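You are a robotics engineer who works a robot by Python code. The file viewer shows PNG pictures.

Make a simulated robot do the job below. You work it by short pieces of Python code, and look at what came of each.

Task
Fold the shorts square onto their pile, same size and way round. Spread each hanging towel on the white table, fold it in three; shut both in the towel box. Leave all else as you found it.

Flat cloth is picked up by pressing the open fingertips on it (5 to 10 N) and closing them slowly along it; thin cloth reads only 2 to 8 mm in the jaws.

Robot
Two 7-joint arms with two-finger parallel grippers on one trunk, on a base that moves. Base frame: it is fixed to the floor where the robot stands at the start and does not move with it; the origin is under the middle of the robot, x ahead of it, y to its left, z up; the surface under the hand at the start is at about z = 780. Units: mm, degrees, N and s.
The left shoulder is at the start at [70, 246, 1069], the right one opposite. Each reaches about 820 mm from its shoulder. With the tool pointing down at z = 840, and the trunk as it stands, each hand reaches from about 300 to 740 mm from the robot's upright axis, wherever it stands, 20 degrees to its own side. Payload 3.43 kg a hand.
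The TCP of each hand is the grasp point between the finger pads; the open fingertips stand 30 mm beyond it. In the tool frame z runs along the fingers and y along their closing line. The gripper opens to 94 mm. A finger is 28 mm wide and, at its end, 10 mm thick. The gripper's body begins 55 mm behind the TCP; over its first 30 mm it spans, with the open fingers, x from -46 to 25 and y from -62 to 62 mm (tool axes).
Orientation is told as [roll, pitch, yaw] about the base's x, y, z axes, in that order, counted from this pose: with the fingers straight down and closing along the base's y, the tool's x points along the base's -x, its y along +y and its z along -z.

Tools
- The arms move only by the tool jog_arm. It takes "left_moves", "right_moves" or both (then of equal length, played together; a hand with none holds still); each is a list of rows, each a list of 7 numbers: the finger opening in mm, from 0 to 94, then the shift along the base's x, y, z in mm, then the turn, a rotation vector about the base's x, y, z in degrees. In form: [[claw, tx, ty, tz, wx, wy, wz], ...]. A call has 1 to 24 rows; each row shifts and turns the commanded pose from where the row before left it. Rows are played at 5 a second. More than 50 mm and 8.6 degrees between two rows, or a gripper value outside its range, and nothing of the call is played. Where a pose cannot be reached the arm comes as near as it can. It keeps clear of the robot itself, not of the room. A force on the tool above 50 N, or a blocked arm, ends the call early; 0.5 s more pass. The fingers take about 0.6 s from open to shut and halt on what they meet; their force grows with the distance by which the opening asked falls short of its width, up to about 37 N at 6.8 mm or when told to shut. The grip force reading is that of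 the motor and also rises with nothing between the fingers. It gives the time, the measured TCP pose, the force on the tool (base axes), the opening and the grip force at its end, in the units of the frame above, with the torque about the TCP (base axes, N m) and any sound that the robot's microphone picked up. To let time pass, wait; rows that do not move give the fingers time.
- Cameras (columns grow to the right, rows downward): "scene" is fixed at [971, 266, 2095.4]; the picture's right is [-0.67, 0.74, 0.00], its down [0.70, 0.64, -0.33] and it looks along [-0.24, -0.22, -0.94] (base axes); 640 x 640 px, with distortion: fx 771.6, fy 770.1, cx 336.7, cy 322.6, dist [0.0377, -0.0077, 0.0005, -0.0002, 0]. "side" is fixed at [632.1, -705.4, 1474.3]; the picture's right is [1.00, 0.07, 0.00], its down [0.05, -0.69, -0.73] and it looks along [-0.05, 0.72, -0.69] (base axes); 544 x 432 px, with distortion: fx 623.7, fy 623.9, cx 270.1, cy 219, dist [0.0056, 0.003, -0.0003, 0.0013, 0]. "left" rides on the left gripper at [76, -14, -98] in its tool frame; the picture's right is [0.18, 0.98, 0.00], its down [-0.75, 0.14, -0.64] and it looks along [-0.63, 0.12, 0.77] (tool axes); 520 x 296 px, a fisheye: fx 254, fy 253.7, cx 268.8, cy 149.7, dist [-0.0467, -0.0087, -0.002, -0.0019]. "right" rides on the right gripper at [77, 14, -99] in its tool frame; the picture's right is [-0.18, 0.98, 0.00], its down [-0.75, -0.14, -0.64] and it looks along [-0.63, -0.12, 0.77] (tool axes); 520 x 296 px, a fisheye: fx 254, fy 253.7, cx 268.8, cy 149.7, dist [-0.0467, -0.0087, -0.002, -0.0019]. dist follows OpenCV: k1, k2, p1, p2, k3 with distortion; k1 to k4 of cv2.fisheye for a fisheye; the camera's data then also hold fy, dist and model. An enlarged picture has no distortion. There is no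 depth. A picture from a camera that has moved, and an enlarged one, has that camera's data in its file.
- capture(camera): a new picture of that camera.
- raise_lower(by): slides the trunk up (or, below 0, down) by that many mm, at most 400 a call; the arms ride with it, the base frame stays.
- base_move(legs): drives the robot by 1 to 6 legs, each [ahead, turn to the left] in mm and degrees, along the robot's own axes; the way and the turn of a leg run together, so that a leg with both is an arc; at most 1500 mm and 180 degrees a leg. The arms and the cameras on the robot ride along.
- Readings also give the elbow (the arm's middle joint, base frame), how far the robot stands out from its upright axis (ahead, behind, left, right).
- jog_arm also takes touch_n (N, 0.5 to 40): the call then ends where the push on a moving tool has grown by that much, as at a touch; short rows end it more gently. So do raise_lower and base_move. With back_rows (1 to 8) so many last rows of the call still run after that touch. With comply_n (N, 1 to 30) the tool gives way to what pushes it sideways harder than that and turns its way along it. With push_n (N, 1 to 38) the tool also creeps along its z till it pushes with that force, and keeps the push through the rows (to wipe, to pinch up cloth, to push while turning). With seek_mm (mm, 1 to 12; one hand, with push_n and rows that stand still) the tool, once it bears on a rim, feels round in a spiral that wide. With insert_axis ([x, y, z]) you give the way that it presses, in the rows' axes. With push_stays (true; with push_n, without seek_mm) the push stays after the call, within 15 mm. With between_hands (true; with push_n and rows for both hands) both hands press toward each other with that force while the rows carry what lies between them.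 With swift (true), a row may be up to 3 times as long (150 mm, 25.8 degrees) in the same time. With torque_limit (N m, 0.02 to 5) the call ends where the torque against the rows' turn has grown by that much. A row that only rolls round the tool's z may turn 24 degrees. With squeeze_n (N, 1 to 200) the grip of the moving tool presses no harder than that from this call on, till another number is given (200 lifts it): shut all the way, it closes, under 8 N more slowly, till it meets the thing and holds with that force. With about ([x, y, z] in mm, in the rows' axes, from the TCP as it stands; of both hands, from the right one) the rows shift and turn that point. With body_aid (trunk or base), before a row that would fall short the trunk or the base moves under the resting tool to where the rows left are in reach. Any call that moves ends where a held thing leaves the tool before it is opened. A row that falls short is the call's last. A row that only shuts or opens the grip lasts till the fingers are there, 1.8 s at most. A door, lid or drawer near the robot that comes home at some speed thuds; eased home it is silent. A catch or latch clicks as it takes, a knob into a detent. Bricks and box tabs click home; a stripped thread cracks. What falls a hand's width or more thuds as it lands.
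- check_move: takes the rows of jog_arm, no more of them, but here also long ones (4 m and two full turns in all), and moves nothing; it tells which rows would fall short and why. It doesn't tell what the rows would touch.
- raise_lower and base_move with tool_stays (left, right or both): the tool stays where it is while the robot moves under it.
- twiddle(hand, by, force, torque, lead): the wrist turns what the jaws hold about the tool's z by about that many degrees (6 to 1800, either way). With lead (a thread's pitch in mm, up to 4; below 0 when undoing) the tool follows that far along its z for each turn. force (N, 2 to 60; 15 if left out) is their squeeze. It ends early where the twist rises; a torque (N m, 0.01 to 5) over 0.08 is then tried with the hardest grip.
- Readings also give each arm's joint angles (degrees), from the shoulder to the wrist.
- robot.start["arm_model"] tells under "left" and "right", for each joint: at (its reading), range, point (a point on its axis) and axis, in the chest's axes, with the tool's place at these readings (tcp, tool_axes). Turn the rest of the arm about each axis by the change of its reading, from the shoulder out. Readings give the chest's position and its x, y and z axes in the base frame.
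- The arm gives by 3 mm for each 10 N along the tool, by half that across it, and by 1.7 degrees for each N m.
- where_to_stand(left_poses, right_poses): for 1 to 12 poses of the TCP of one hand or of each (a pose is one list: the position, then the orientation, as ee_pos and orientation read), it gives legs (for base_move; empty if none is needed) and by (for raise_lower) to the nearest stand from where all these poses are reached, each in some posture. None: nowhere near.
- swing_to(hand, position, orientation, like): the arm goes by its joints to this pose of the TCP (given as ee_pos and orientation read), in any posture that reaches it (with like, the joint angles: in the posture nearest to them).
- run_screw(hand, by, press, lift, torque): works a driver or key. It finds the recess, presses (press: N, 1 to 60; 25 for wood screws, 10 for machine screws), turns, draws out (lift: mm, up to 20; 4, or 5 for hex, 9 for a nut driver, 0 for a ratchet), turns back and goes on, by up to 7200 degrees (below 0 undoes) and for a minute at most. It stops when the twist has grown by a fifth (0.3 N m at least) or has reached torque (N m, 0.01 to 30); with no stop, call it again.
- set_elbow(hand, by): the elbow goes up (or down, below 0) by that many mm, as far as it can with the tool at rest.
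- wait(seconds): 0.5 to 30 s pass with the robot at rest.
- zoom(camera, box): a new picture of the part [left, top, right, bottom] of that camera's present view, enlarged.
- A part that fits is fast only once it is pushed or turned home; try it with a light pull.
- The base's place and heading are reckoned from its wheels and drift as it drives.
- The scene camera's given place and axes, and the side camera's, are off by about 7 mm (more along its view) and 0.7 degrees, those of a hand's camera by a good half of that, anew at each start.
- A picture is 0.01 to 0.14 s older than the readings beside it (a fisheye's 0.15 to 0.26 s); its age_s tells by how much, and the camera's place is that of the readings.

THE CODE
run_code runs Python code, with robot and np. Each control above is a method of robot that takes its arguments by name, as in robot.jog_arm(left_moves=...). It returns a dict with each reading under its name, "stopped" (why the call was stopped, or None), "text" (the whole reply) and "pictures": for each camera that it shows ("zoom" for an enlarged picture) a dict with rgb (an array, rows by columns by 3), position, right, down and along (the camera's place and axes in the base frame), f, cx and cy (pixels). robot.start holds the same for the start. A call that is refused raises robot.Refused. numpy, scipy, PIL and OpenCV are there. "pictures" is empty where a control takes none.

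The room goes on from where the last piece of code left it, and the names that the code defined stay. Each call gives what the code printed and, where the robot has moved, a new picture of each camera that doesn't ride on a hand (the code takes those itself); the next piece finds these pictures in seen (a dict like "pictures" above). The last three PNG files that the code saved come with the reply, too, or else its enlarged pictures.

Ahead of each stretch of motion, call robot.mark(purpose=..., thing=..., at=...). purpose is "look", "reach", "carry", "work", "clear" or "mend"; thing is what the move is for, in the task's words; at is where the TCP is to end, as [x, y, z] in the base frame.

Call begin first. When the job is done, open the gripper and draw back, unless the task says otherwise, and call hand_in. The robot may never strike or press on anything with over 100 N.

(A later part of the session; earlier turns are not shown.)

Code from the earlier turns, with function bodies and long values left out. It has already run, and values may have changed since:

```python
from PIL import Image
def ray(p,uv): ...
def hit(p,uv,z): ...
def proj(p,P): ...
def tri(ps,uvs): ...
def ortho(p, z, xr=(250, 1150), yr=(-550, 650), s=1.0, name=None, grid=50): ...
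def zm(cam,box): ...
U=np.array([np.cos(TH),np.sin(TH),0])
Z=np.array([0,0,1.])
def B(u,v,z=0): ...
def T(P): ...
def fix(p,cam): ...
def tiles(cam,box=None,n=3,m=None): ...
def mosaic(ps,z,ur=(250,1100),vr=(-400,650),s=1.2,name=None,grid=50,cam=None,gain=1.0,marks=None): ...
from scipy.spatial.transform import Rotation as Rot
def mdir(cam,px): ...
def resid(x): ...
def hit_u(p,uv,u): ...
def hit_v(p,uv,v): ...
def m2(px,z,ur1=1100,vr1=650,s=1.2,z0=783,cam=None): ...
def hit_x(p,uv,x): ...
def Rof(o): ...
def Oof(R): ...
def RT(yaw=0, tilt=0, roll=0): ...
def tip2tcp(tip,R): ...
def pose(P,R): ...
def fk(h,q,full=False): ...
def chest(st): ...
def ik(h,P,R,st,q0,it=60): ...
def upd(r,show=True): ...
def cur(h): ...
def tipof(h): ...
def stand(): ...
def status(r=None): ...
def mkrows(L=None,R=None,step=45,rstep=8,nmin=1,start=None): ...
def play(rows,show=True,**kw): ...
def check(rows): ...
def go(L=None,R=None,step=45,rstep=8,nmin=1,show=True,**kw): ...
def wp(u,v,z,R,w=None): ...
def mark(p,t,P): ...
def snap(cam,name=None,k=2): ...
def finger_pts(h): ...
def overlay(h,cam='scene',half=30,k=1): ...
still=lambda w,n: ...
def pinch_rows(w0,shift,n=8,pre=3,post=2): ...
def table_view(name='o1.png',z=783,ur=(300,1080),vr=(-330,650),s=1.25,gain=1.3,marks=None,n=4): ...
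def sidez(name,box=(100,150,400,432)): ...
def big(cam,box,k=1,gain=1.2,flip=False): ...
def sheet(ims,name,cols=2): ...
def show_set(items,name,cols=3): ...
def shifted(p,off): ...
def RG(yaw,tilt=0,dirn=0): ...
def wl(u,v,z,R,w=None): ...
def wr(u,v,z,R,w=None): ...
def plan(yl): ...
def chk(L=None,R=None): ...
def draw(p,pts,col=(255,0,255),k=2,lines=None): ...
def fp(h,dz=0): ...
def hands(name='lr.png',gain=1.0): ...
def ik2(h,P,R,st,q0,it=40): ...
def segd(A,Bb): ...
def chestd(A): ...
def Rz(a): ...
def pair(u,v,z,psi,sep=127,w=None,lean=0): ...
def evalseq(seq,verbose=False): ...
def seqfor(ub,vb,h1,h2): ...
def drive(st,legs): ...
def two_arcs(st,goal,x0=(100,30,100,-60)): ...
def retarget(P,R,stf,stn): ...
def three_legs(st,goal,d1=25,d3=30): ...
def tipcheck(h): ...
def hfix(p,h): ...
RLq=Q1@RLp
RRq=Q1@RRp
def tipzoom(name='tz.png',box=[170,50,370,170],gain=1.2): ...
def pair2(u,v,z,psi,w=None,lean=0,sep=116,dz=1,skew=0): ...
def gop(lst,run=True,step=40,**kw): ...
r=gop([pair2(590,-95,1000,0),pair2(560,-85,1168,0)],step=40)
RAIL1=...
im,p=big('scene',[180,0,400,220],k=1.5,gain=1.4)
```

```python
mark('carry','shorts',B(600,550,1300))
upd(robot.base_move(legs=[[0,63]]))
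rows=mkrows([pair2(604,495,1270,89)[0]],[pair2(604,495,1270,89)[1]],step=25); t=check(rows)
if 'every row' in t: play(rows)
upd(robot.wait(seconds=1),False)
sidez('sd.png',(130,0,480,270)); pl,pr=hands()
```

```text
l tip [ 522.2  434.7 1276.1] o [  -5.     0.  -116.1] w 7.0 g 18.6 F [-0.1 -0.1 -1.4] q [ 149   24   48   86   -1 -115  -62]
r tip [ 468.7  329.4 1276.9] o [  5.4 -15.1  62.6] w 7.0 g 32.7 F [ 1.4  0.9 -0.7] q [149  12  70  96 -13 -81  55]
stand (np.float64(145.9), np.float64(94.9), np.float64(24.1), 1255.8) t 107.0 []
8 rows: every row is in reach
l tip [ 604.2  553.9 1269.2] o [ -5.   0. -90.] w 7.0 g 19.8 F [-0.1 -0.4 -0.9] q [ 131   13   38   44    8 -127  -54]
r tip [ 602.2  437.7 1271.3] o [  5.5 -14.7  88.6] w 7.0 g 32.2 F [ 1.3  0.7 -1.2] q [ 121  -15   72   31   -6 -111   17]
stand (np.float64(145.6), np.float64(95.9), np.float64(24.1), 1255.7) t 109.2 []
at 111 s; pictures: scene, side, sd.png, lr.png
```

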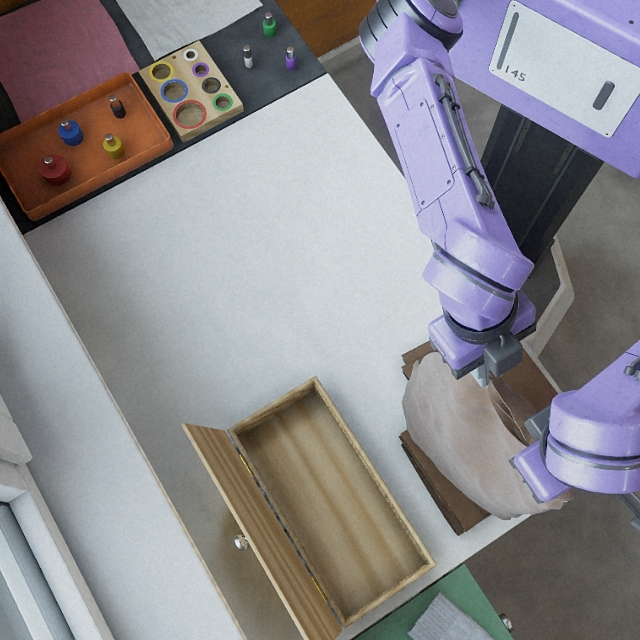

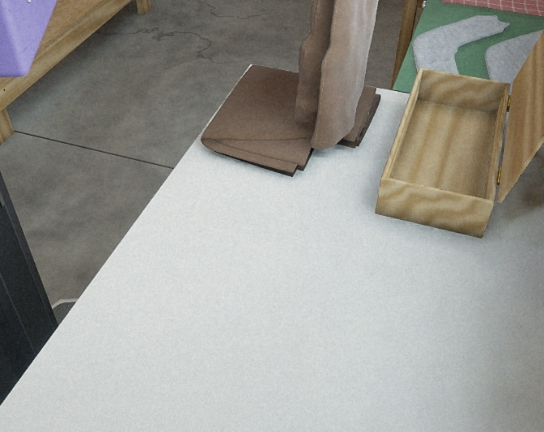

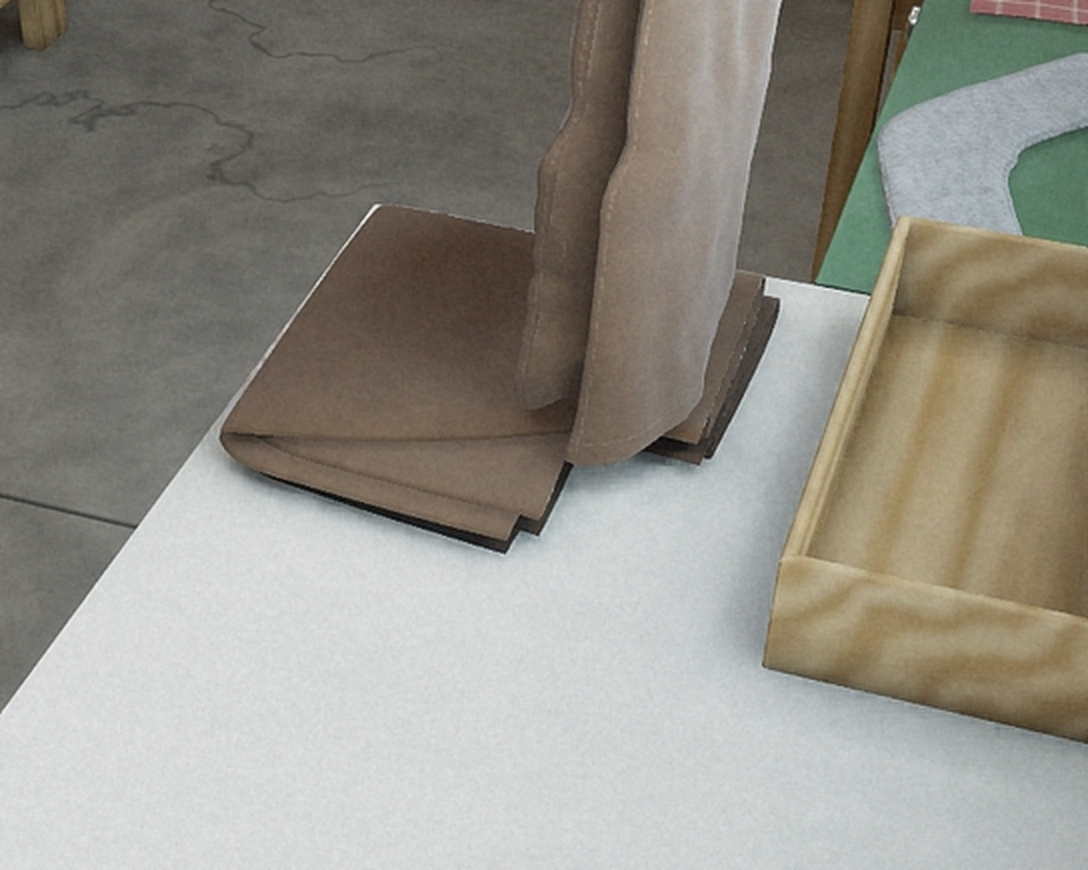

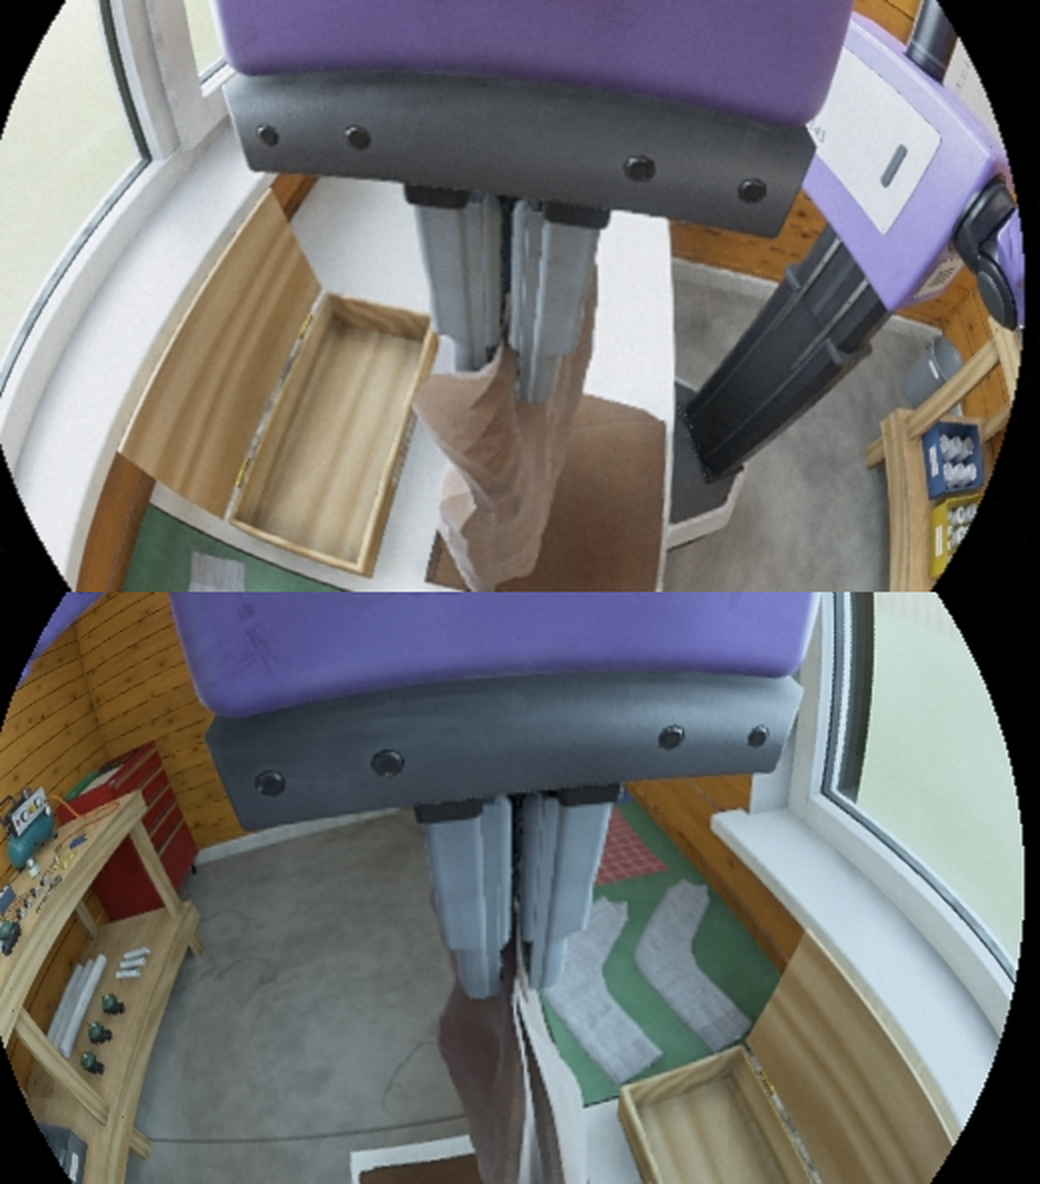

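```python
PILE=[(647.8,579),(647.8,392.2),(605,390),(578,376),(581.4,295.6),(569.9,278.4),(420,293),(386,307.8),(381,440),(386.4,571.6)]
BOX=[(888.3,593.1),(888.3,242.4),(721.6,242.4),(721.6,593.1)]
zl=hfix(zm('left',[150,0,390,90]),'left'); zr=hfix(zm('right',[150,0,390,90]),'right')
tl=[hfix(p,'left') for p in tiles('left',box=[100,0,420,160],n=2,m=2)]+[zl]; tr=[hfix(p,'right') for p in tiles('right',box=[100,0,420,160],n=2,m=2)]+[zr]
a=mosaic(tl,800,ur=(330,780),vr=(220,680),s=1.7,marks=[PILE],gain=1.1); b=mosaic(tr,800,ur=(330,780),vr=(220,680),s=1.7,marks=[PILE],gain=1.4)
Image.fromarray(np.hstack([a,b])).save('m.png')
a=mosaic(tl,854,ur=(680,930),vr=(200,660),s=1.7,marks=[BOX],gain=1.1); b=mosaic(tr,854,ur=(680,930),vr=(200,660),s=1.7,marks=[BOX],gain=1.4)
Image.fromarray(np.hstack([a,b])).save('m2.png')
```

```text
at 112 s; pictures: m.png, m2.png
```

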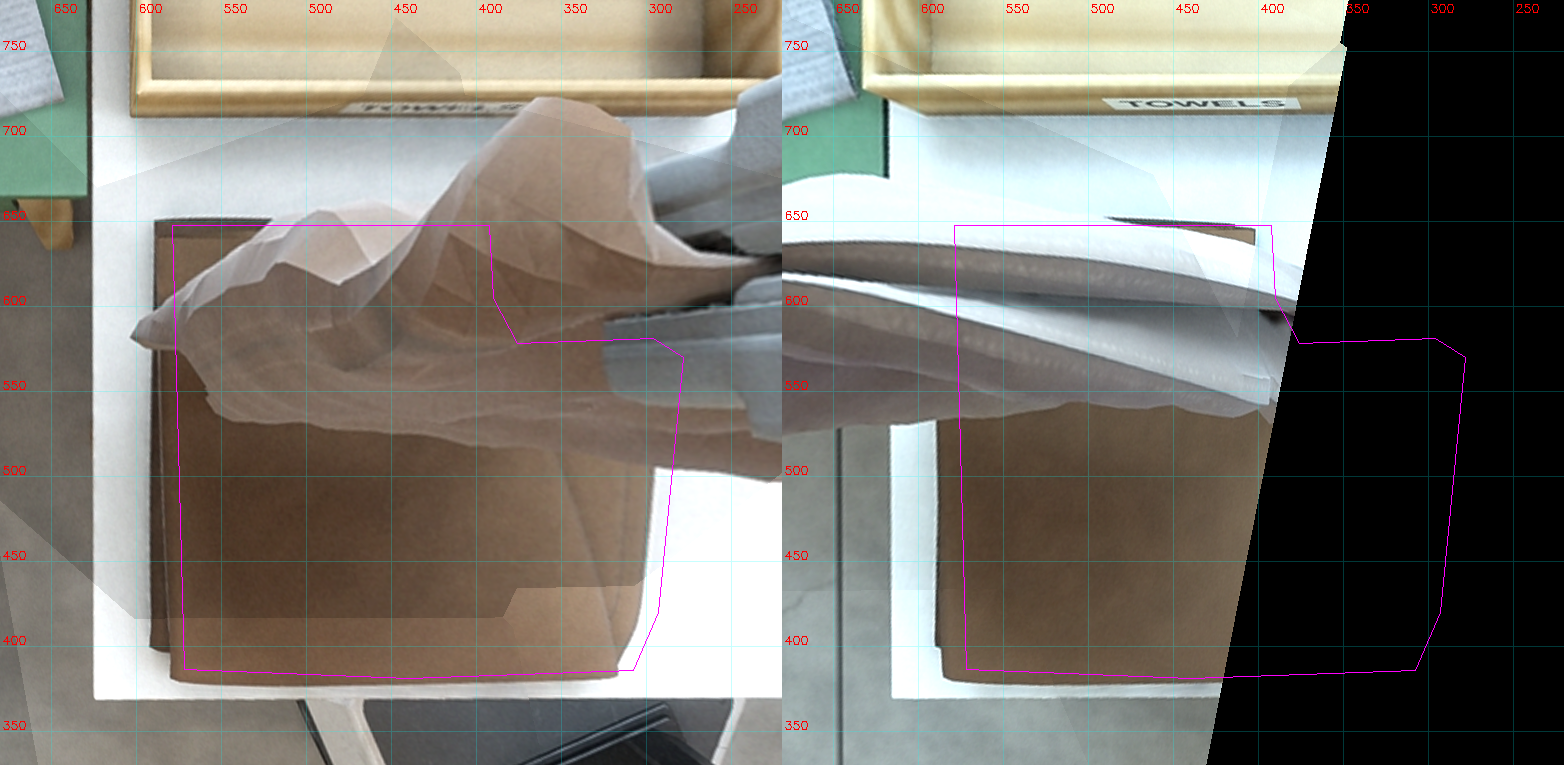

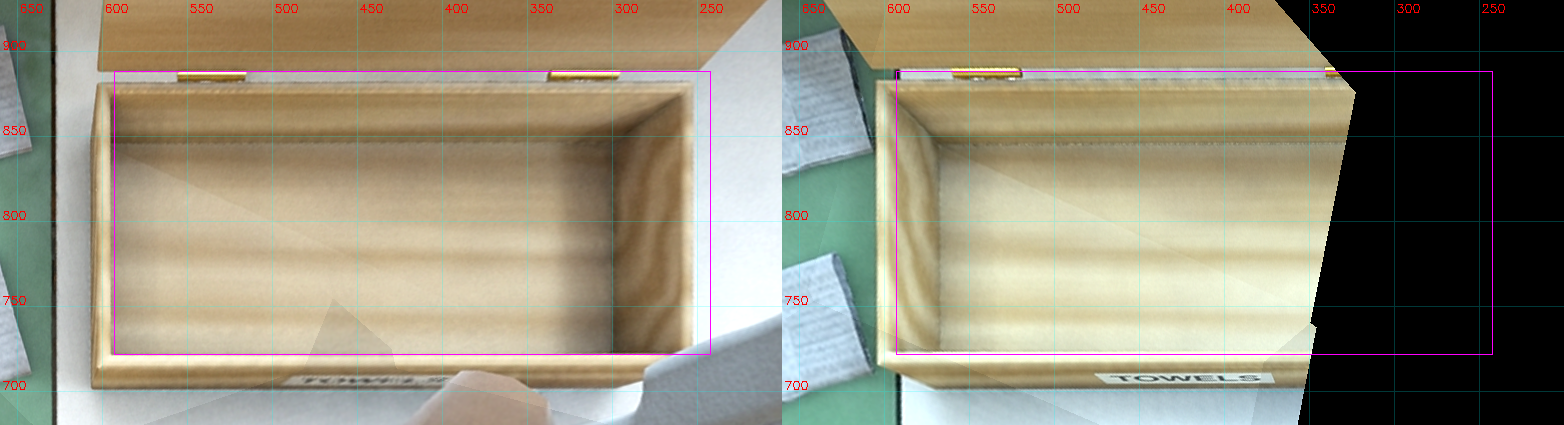

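```python
OFF=B(6,-11,3)
zs=fix(zm('side',(130,0,480,270)),'side')
for z_ in (820,830,840,850): print(z_,T(hit(zs,(285,230),z_)).round(),T(hit(zs,(264,202),z_)).round())
ps=show_set([('side',[270,90,380,170],1.1),('scene',[385,330,505,450],1.3),('right',[200,0,340,40],1.3)],'q.png')
```

```text
820 [590. 333. 820.] [552. 376. 820.]
830 [593. 320. 830.] [556. 362. 830.]
840 [596. 307. 840.] [560. 348. 840.]
850 [599. 294. 850.] [563. 335. 850.]
at 112 s; pictures: q.png
```

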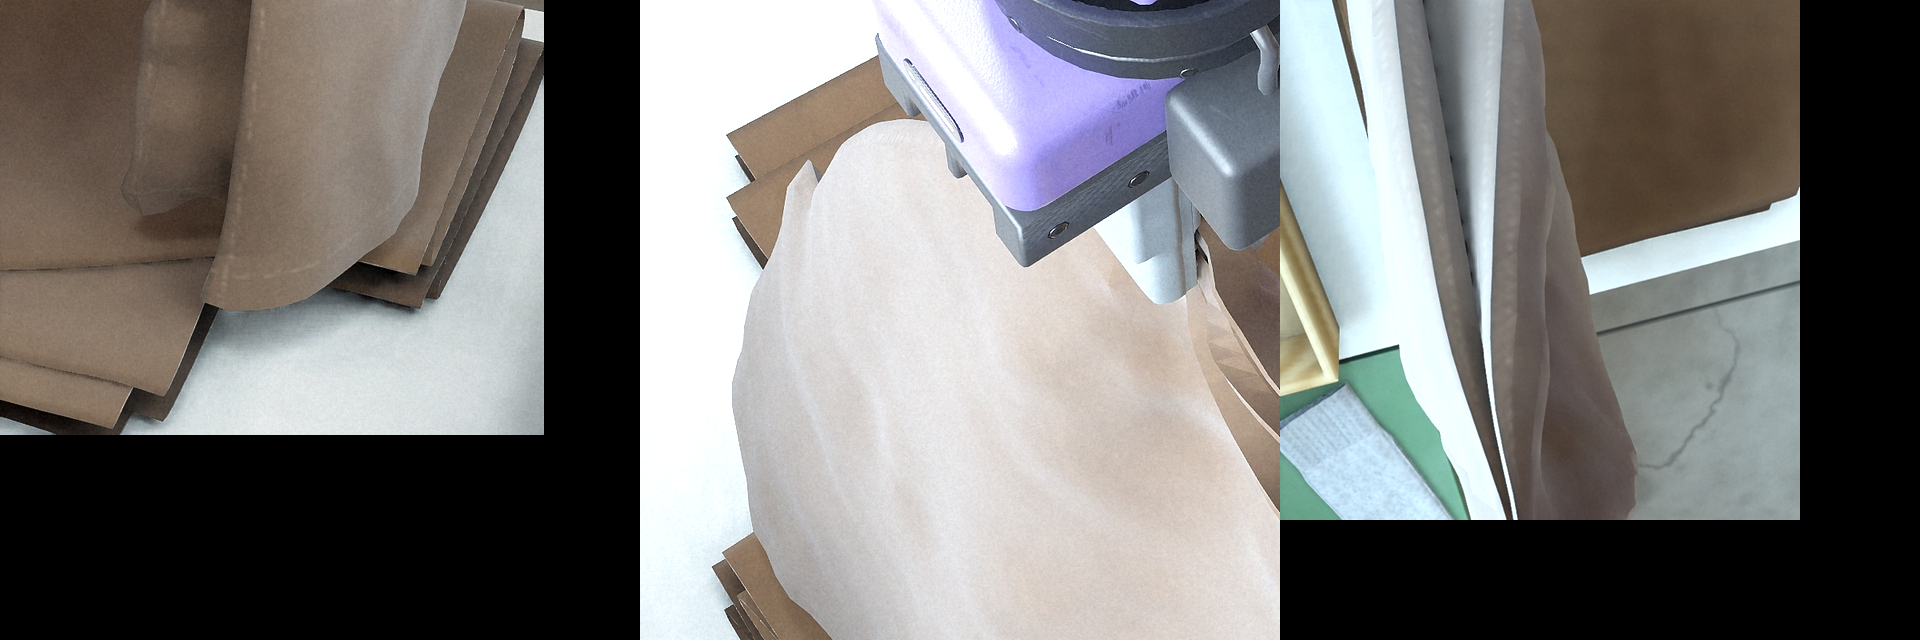

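```python
X,e=tri(ps[:2],[(204,303),(168,160)]); print(T(X).round(),e)
X,e=tri(ps[:2],[(225,311),(150,182)]); print(T(X).round(),e)
```

```text
[577. 308. 840.] [15.2, 15.2]
[585. 310. 837.] [14.7, 14.7]
at 112 s; pictures: none, as the robot has not moved
```

```python
mark('work','shorts',B(470,545,1185))
gop([pair2(606,484,1240,89),pair2(556,484,1222,89),pair2(470,487,1150,89)],step=22)
sidez('sd.png',(170,20,420,220))
def pile_view(name='pv.png',z=805):
    t=tiles('scene',box=[370,290,620,550],n=2)
    mosaic(t,z,ur=(330,720),vr=(230,640),s=2.4,name=name,cam='scene',gain=1.35,marks=[PILE]); return t
_=pile_view()
pl,pr=hands()
```

```text
11 rows: every row is in reach
l tip [ 470.8  544.7 1150. ] o [ -5.1  -0.3 -90. ] w 7.0 g 19.3 F [ 0.4  0.  -0.7] q [150  40  30 101 -20 -94 -55]
r tip [ 469.2  429.1 1151.4] o [  5.1 -15.1  88.5] w 7.0 g 32.2 F [1.4 0.8 0. ] q [127  -4  69  80 -26 -72  27]
stand (np.float64(145.3), np.float64(95.4), np.float64(24.1), 1255.7) t 115.6 []
at 116 s; pictures: scene, side, sd.png, pv.png, lr.png
```

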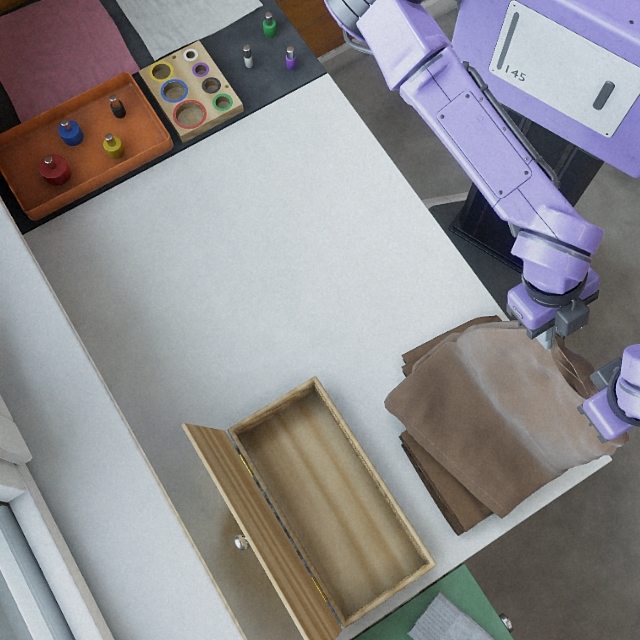

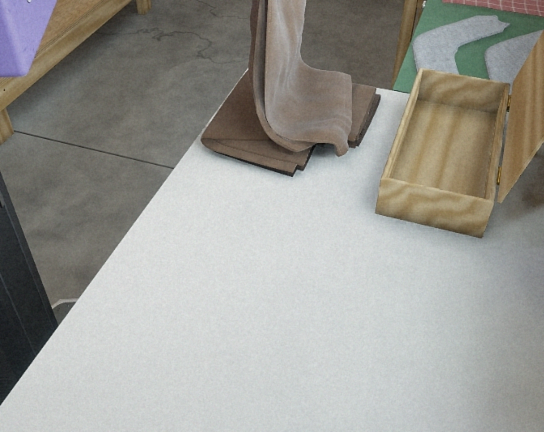

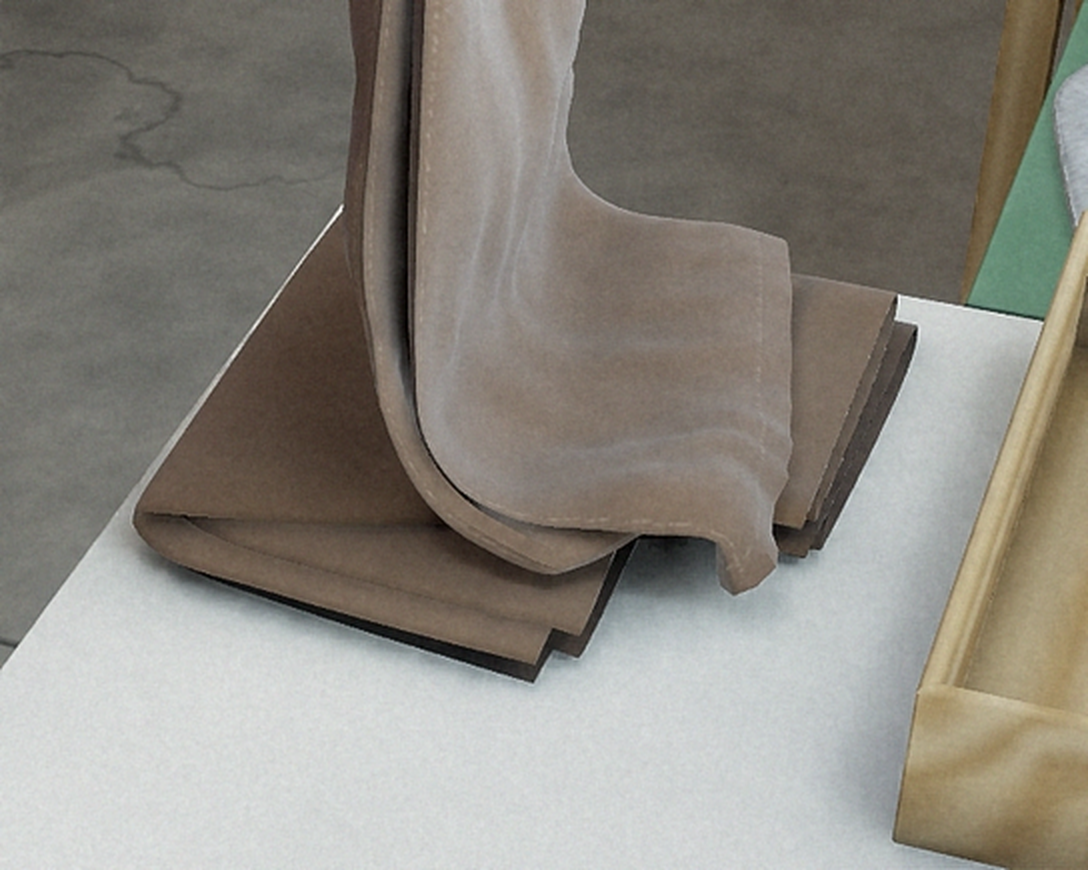

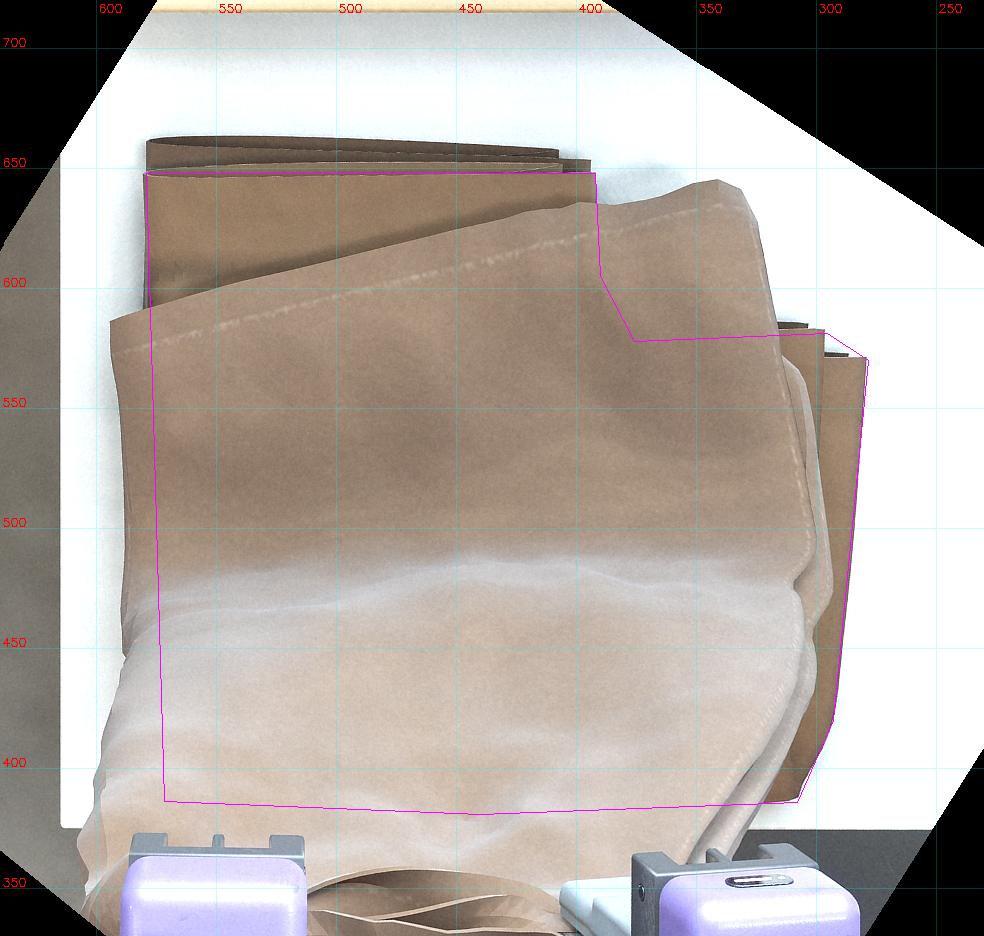

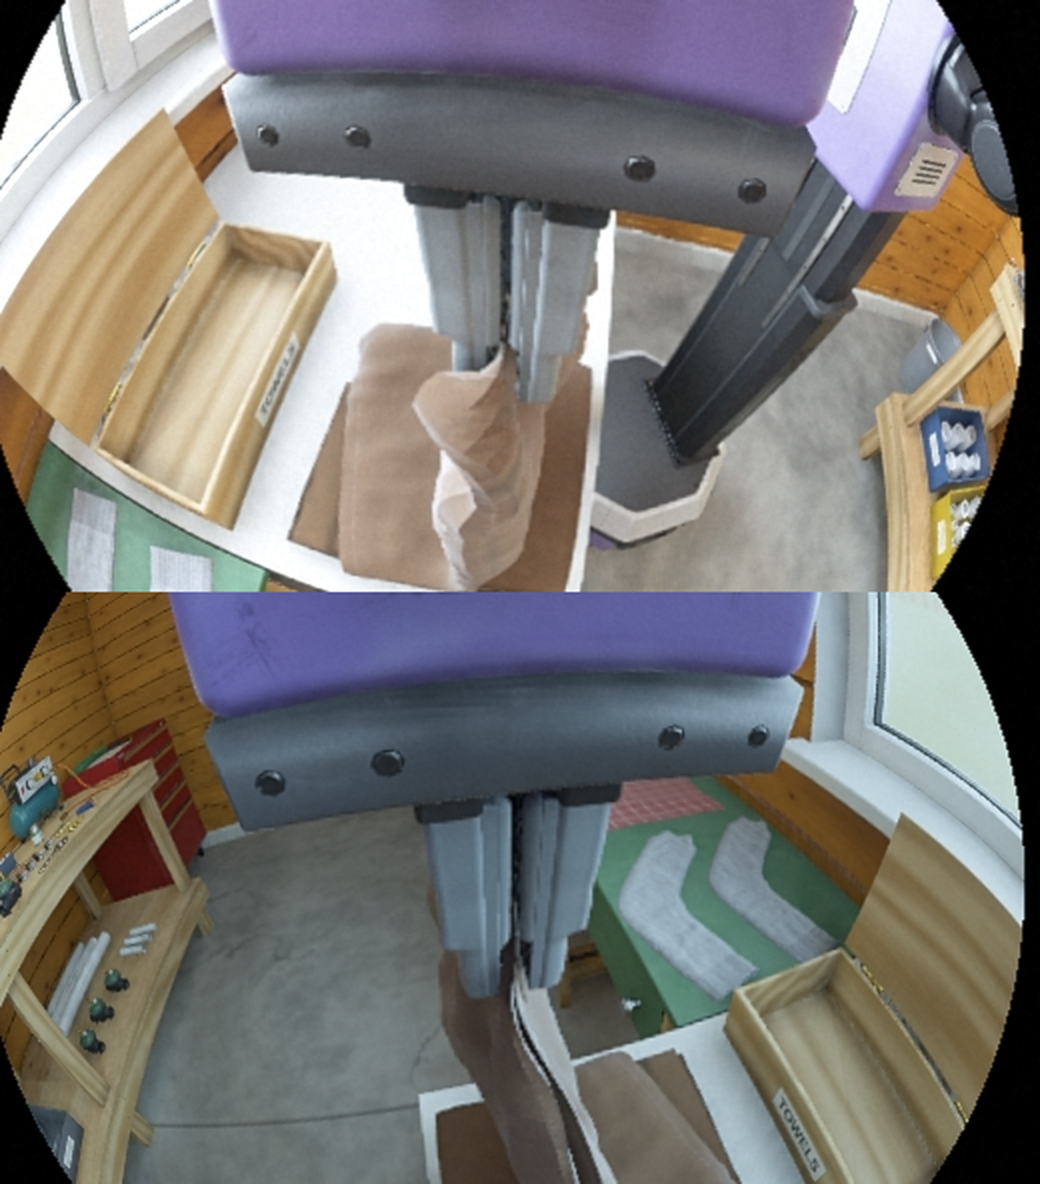

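```python
def pair3(u,v,z,psi=89,roll=0,lean=0,w=None,sep=116):
    # roll: about the table's depth axis (in the plane of the hanging cloth); lean: about the band
    Q=Rot.from_rotvec(U*np.radians(roll)).as_matrix()@Rz(psi)@Rot.from_rotvec(U*np.radians(lean)).as_matrix(); d=Q@U; c=B(u,v,z)
    return (tip2tcp(c+d*sep/2,Q@RLq),Q@RLq,w),(tip2tcp(c-d*sep/2+Q@Z,Q@RRq),Q@RRq,w)
mark('mend','shorts',B(612,545,1275))
r=gop([pair3(550,489,1222,roll=-3),pair3(612,490,1252,roll=-7,lean=8)],step=25)
if r:
    sidez('sd.png',(170,20,420,220))
    ps=show_set([('side',[270,90,380,170],1.1),('scene',[370,320,600,550],1.3),('left',[200,0,340,40],1.1)],'q.png')
```

```text
8 rows: left hand would fall short: row 8 (row 8: the arm is stretched; short by 5.0 mm and 1.0 degrees; no clear posture reaches the last pose from here; it does with the base 100.0 mm ahead and 0.0 to the left; it does with the tool turned by [14.0, -26.0, -2.0] degrees about the base axes; with body_aid the robot looks for a place from which the rows are in reach)
right hand would fall short: row 8 (row 8: the arm is stretched; short by 25.0 mm and 3.0 degrees; no clear posture reaches the last pose from here; it does with the base 100.0 mm ahead and 0.0 to the left; it does with the tool turned by [28.0, -9.0, -7.0] degrees about the base axes; with body_aid the robot looks for a place from which the rows are in reach)
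at 116 s; pictures: scene, side
```

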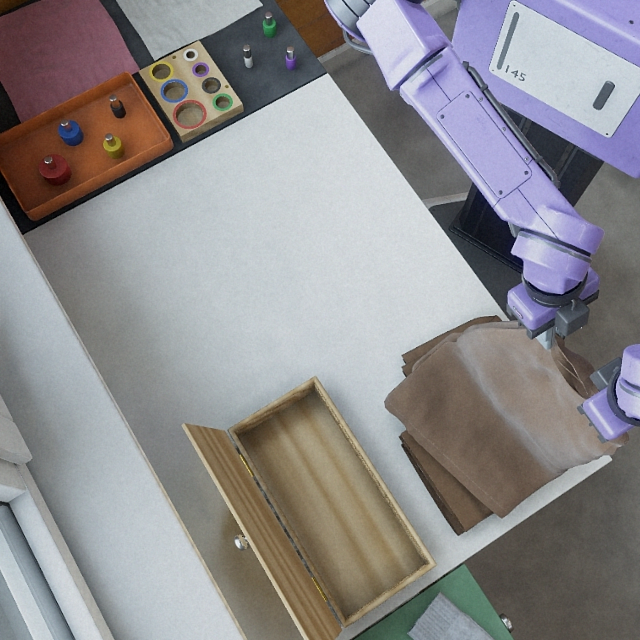

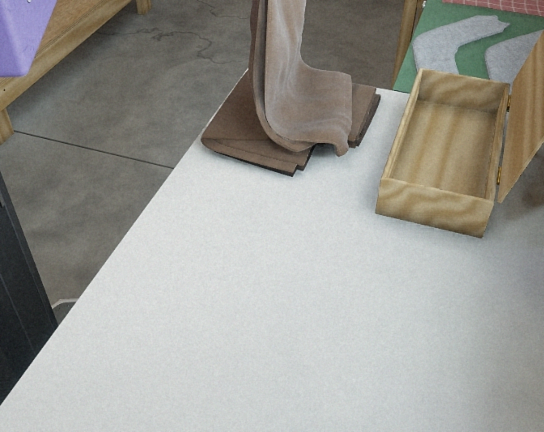

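```python
r=gop([pair3(550,489,1222,roll=-3,lean=-6),pair3(612,490,1254,roll=-7,lean=-12)],step=25)
if r:
    upd(robot.wait(seconds=1),False)
    sidez('sd.png',(170,20,420,220))
    ps=show_set([('side',[270,90,380,170],1.1),('scene',[370,320,600,550],1.3),('left',[200,0,340,40],1.1)],'q.png')
```

```text
8 rows: every row is in reach
l tip [ 612.3  547.4 1246.9] o [  6.7  -7.  -89.8] w 7.0 g 19.1 F [-0.2  0.1 -1.2] q [ 136   24   42   61   -4 -103  -62]
r tip [ 610.7  433.  1261.5] o [-6.7 -7.8 91.9] w 7.0 g 31.9 F [ 0.3  0.4 -1.4] q [ 124  -18   66   33  -12 -111   17]
stand (np.float64(145.5), np.float64(95.3), np.float64(24.1), 1255.6) t 118.2 []
at 120 s; pictures: scene, side, sd.png, q.png
```

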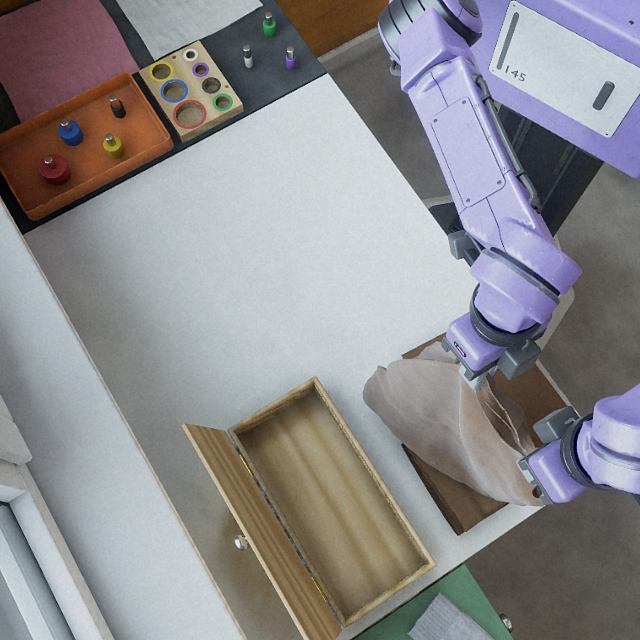

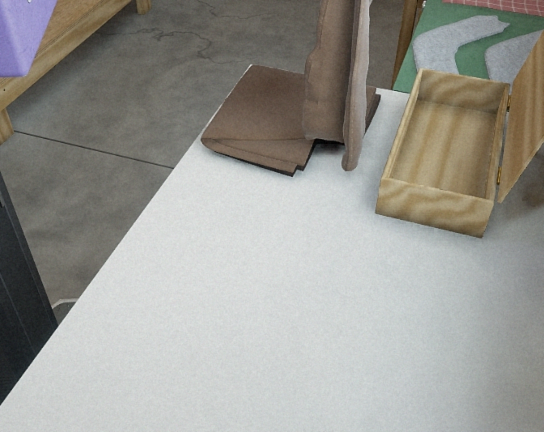

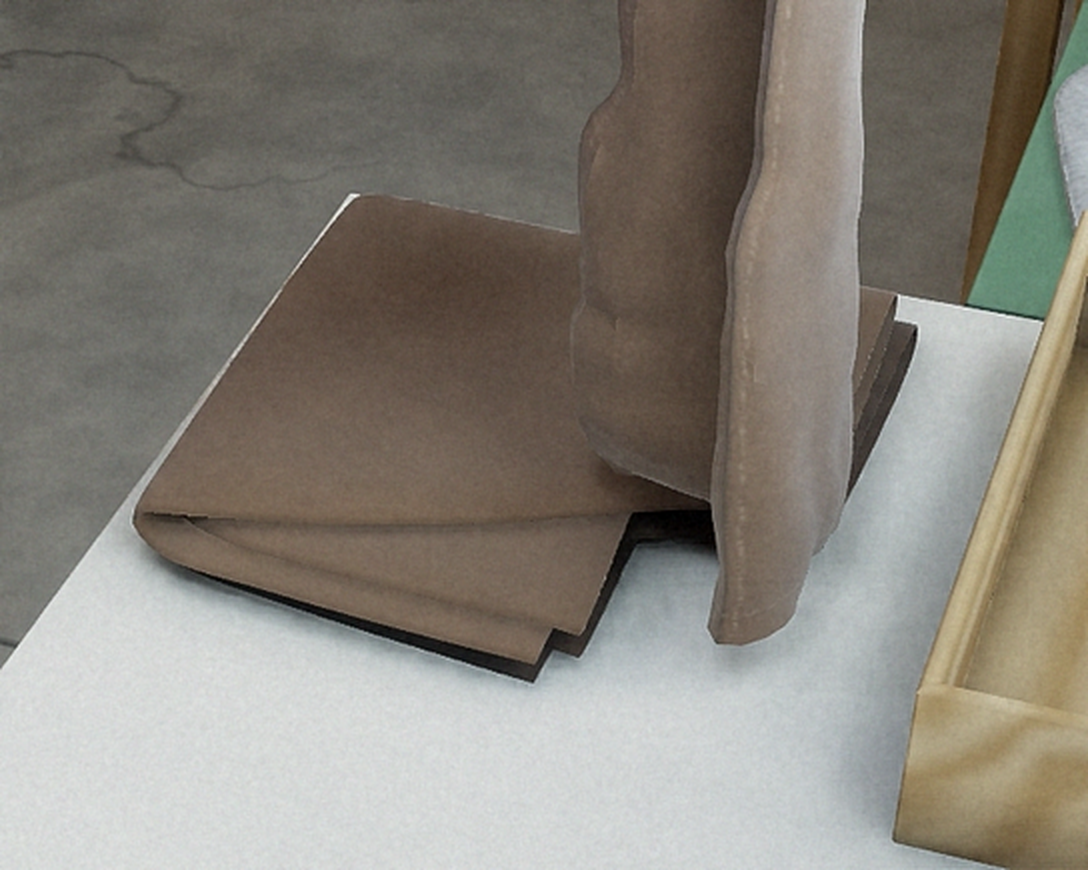

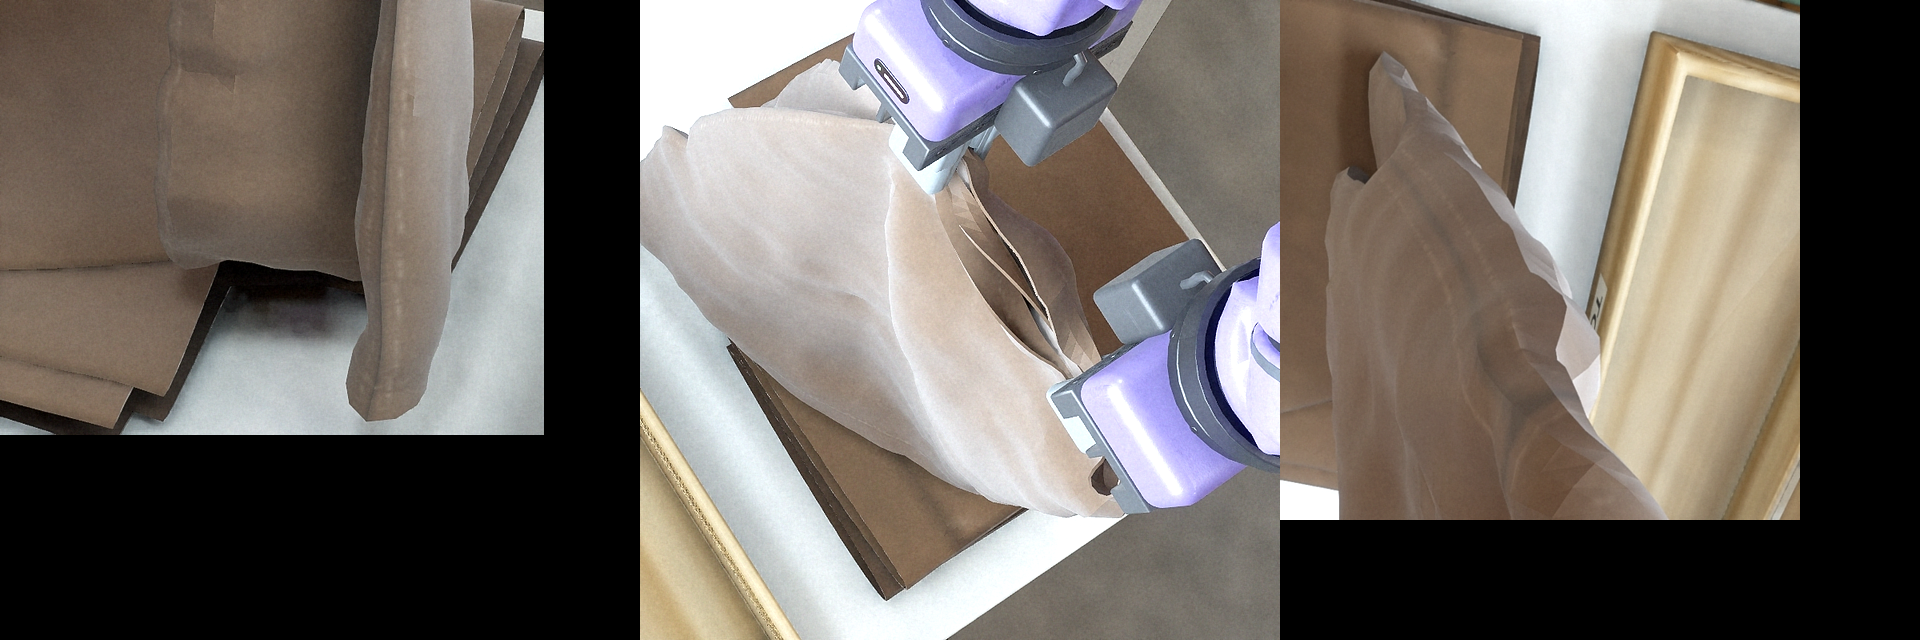

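```python
pL=shifted(hfix(ps[2],'left'),OFF)
for z_ in (810,825,840):
    print(z_,'inner upper',T(hit(pL,(105,52),z_)).round(),'inner lower',T(hit(pL,(62,170),z_)).round(),'outer upper',T(hit(ps[0],(365,418),z_)).round(),'outer lower',T(hit(ps[0],(178,265),z_)).round())
X,e=tri(ps[:2],[(365,418),(24,128)]); print(T(X).round(),e)
```

```text
810 inner upper [576. 557. 810.] inner lower [554. 499. 810.] outer upper [653. 300. 810.] outer lower [568. 362. 810.]
825 inner upper [576. 560. 825.] inner lower [555. 503. 825.] outer upper [656. 281. 825.] outer lower [574. 342. 825.]
840 inner upper [576. 562. 840.] inner lower [556. 506. 840.] outer upper [660. 263. 840.] outer lower [579. 322. 840.]
[639. 280. 830.] [18.5, 18.5]
at 120 s; pictures: none, as the robot has not moved
```

```python
mark('work','shorts',B(450,548,1160))
r=gop([pair3(614,492,1240,psi=83,roll=-7,lean=-12),pair3(555,492,1216,psi=84,roll=-7,lean=-10),pair3(450,492,1138,psi=86,roll=-6,lean=-8)],step=22)
if r:
    sidez('sd.png',(170,20,420,220)); _=pile_view()
    sheet([big('left',[130,0,400,130],k=1.5,gain=1.1,flip=True)[0],big('right',[130,0,400,130],k=1.5,gain=1.4,flip=True)[0]],'q.png')
```

```text
10 rows: every row is in reach
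l tip [ 454.6  548.5 1131.7] o [  3.6  -6.2 -93.5] w 7.0 g 19.4 F [ 1.  -0.5 -0.9] q [154  53  28 109 -28 -87 -61]
r tip [ 445.7  433.6 1145.1] o [-3.4 -8.7 87.9] w 7.0 g 32.0 F [ 1.   0.2 -0.1] q [132 -14  67  77 -23 -78  35]
stand (np.float64(145.4), np.float64(95.3), np.float64(24.1), 1255.6) t 122.6 []
at 123 s; pictures: scene, side, sd.png, pv.png, q.png
```

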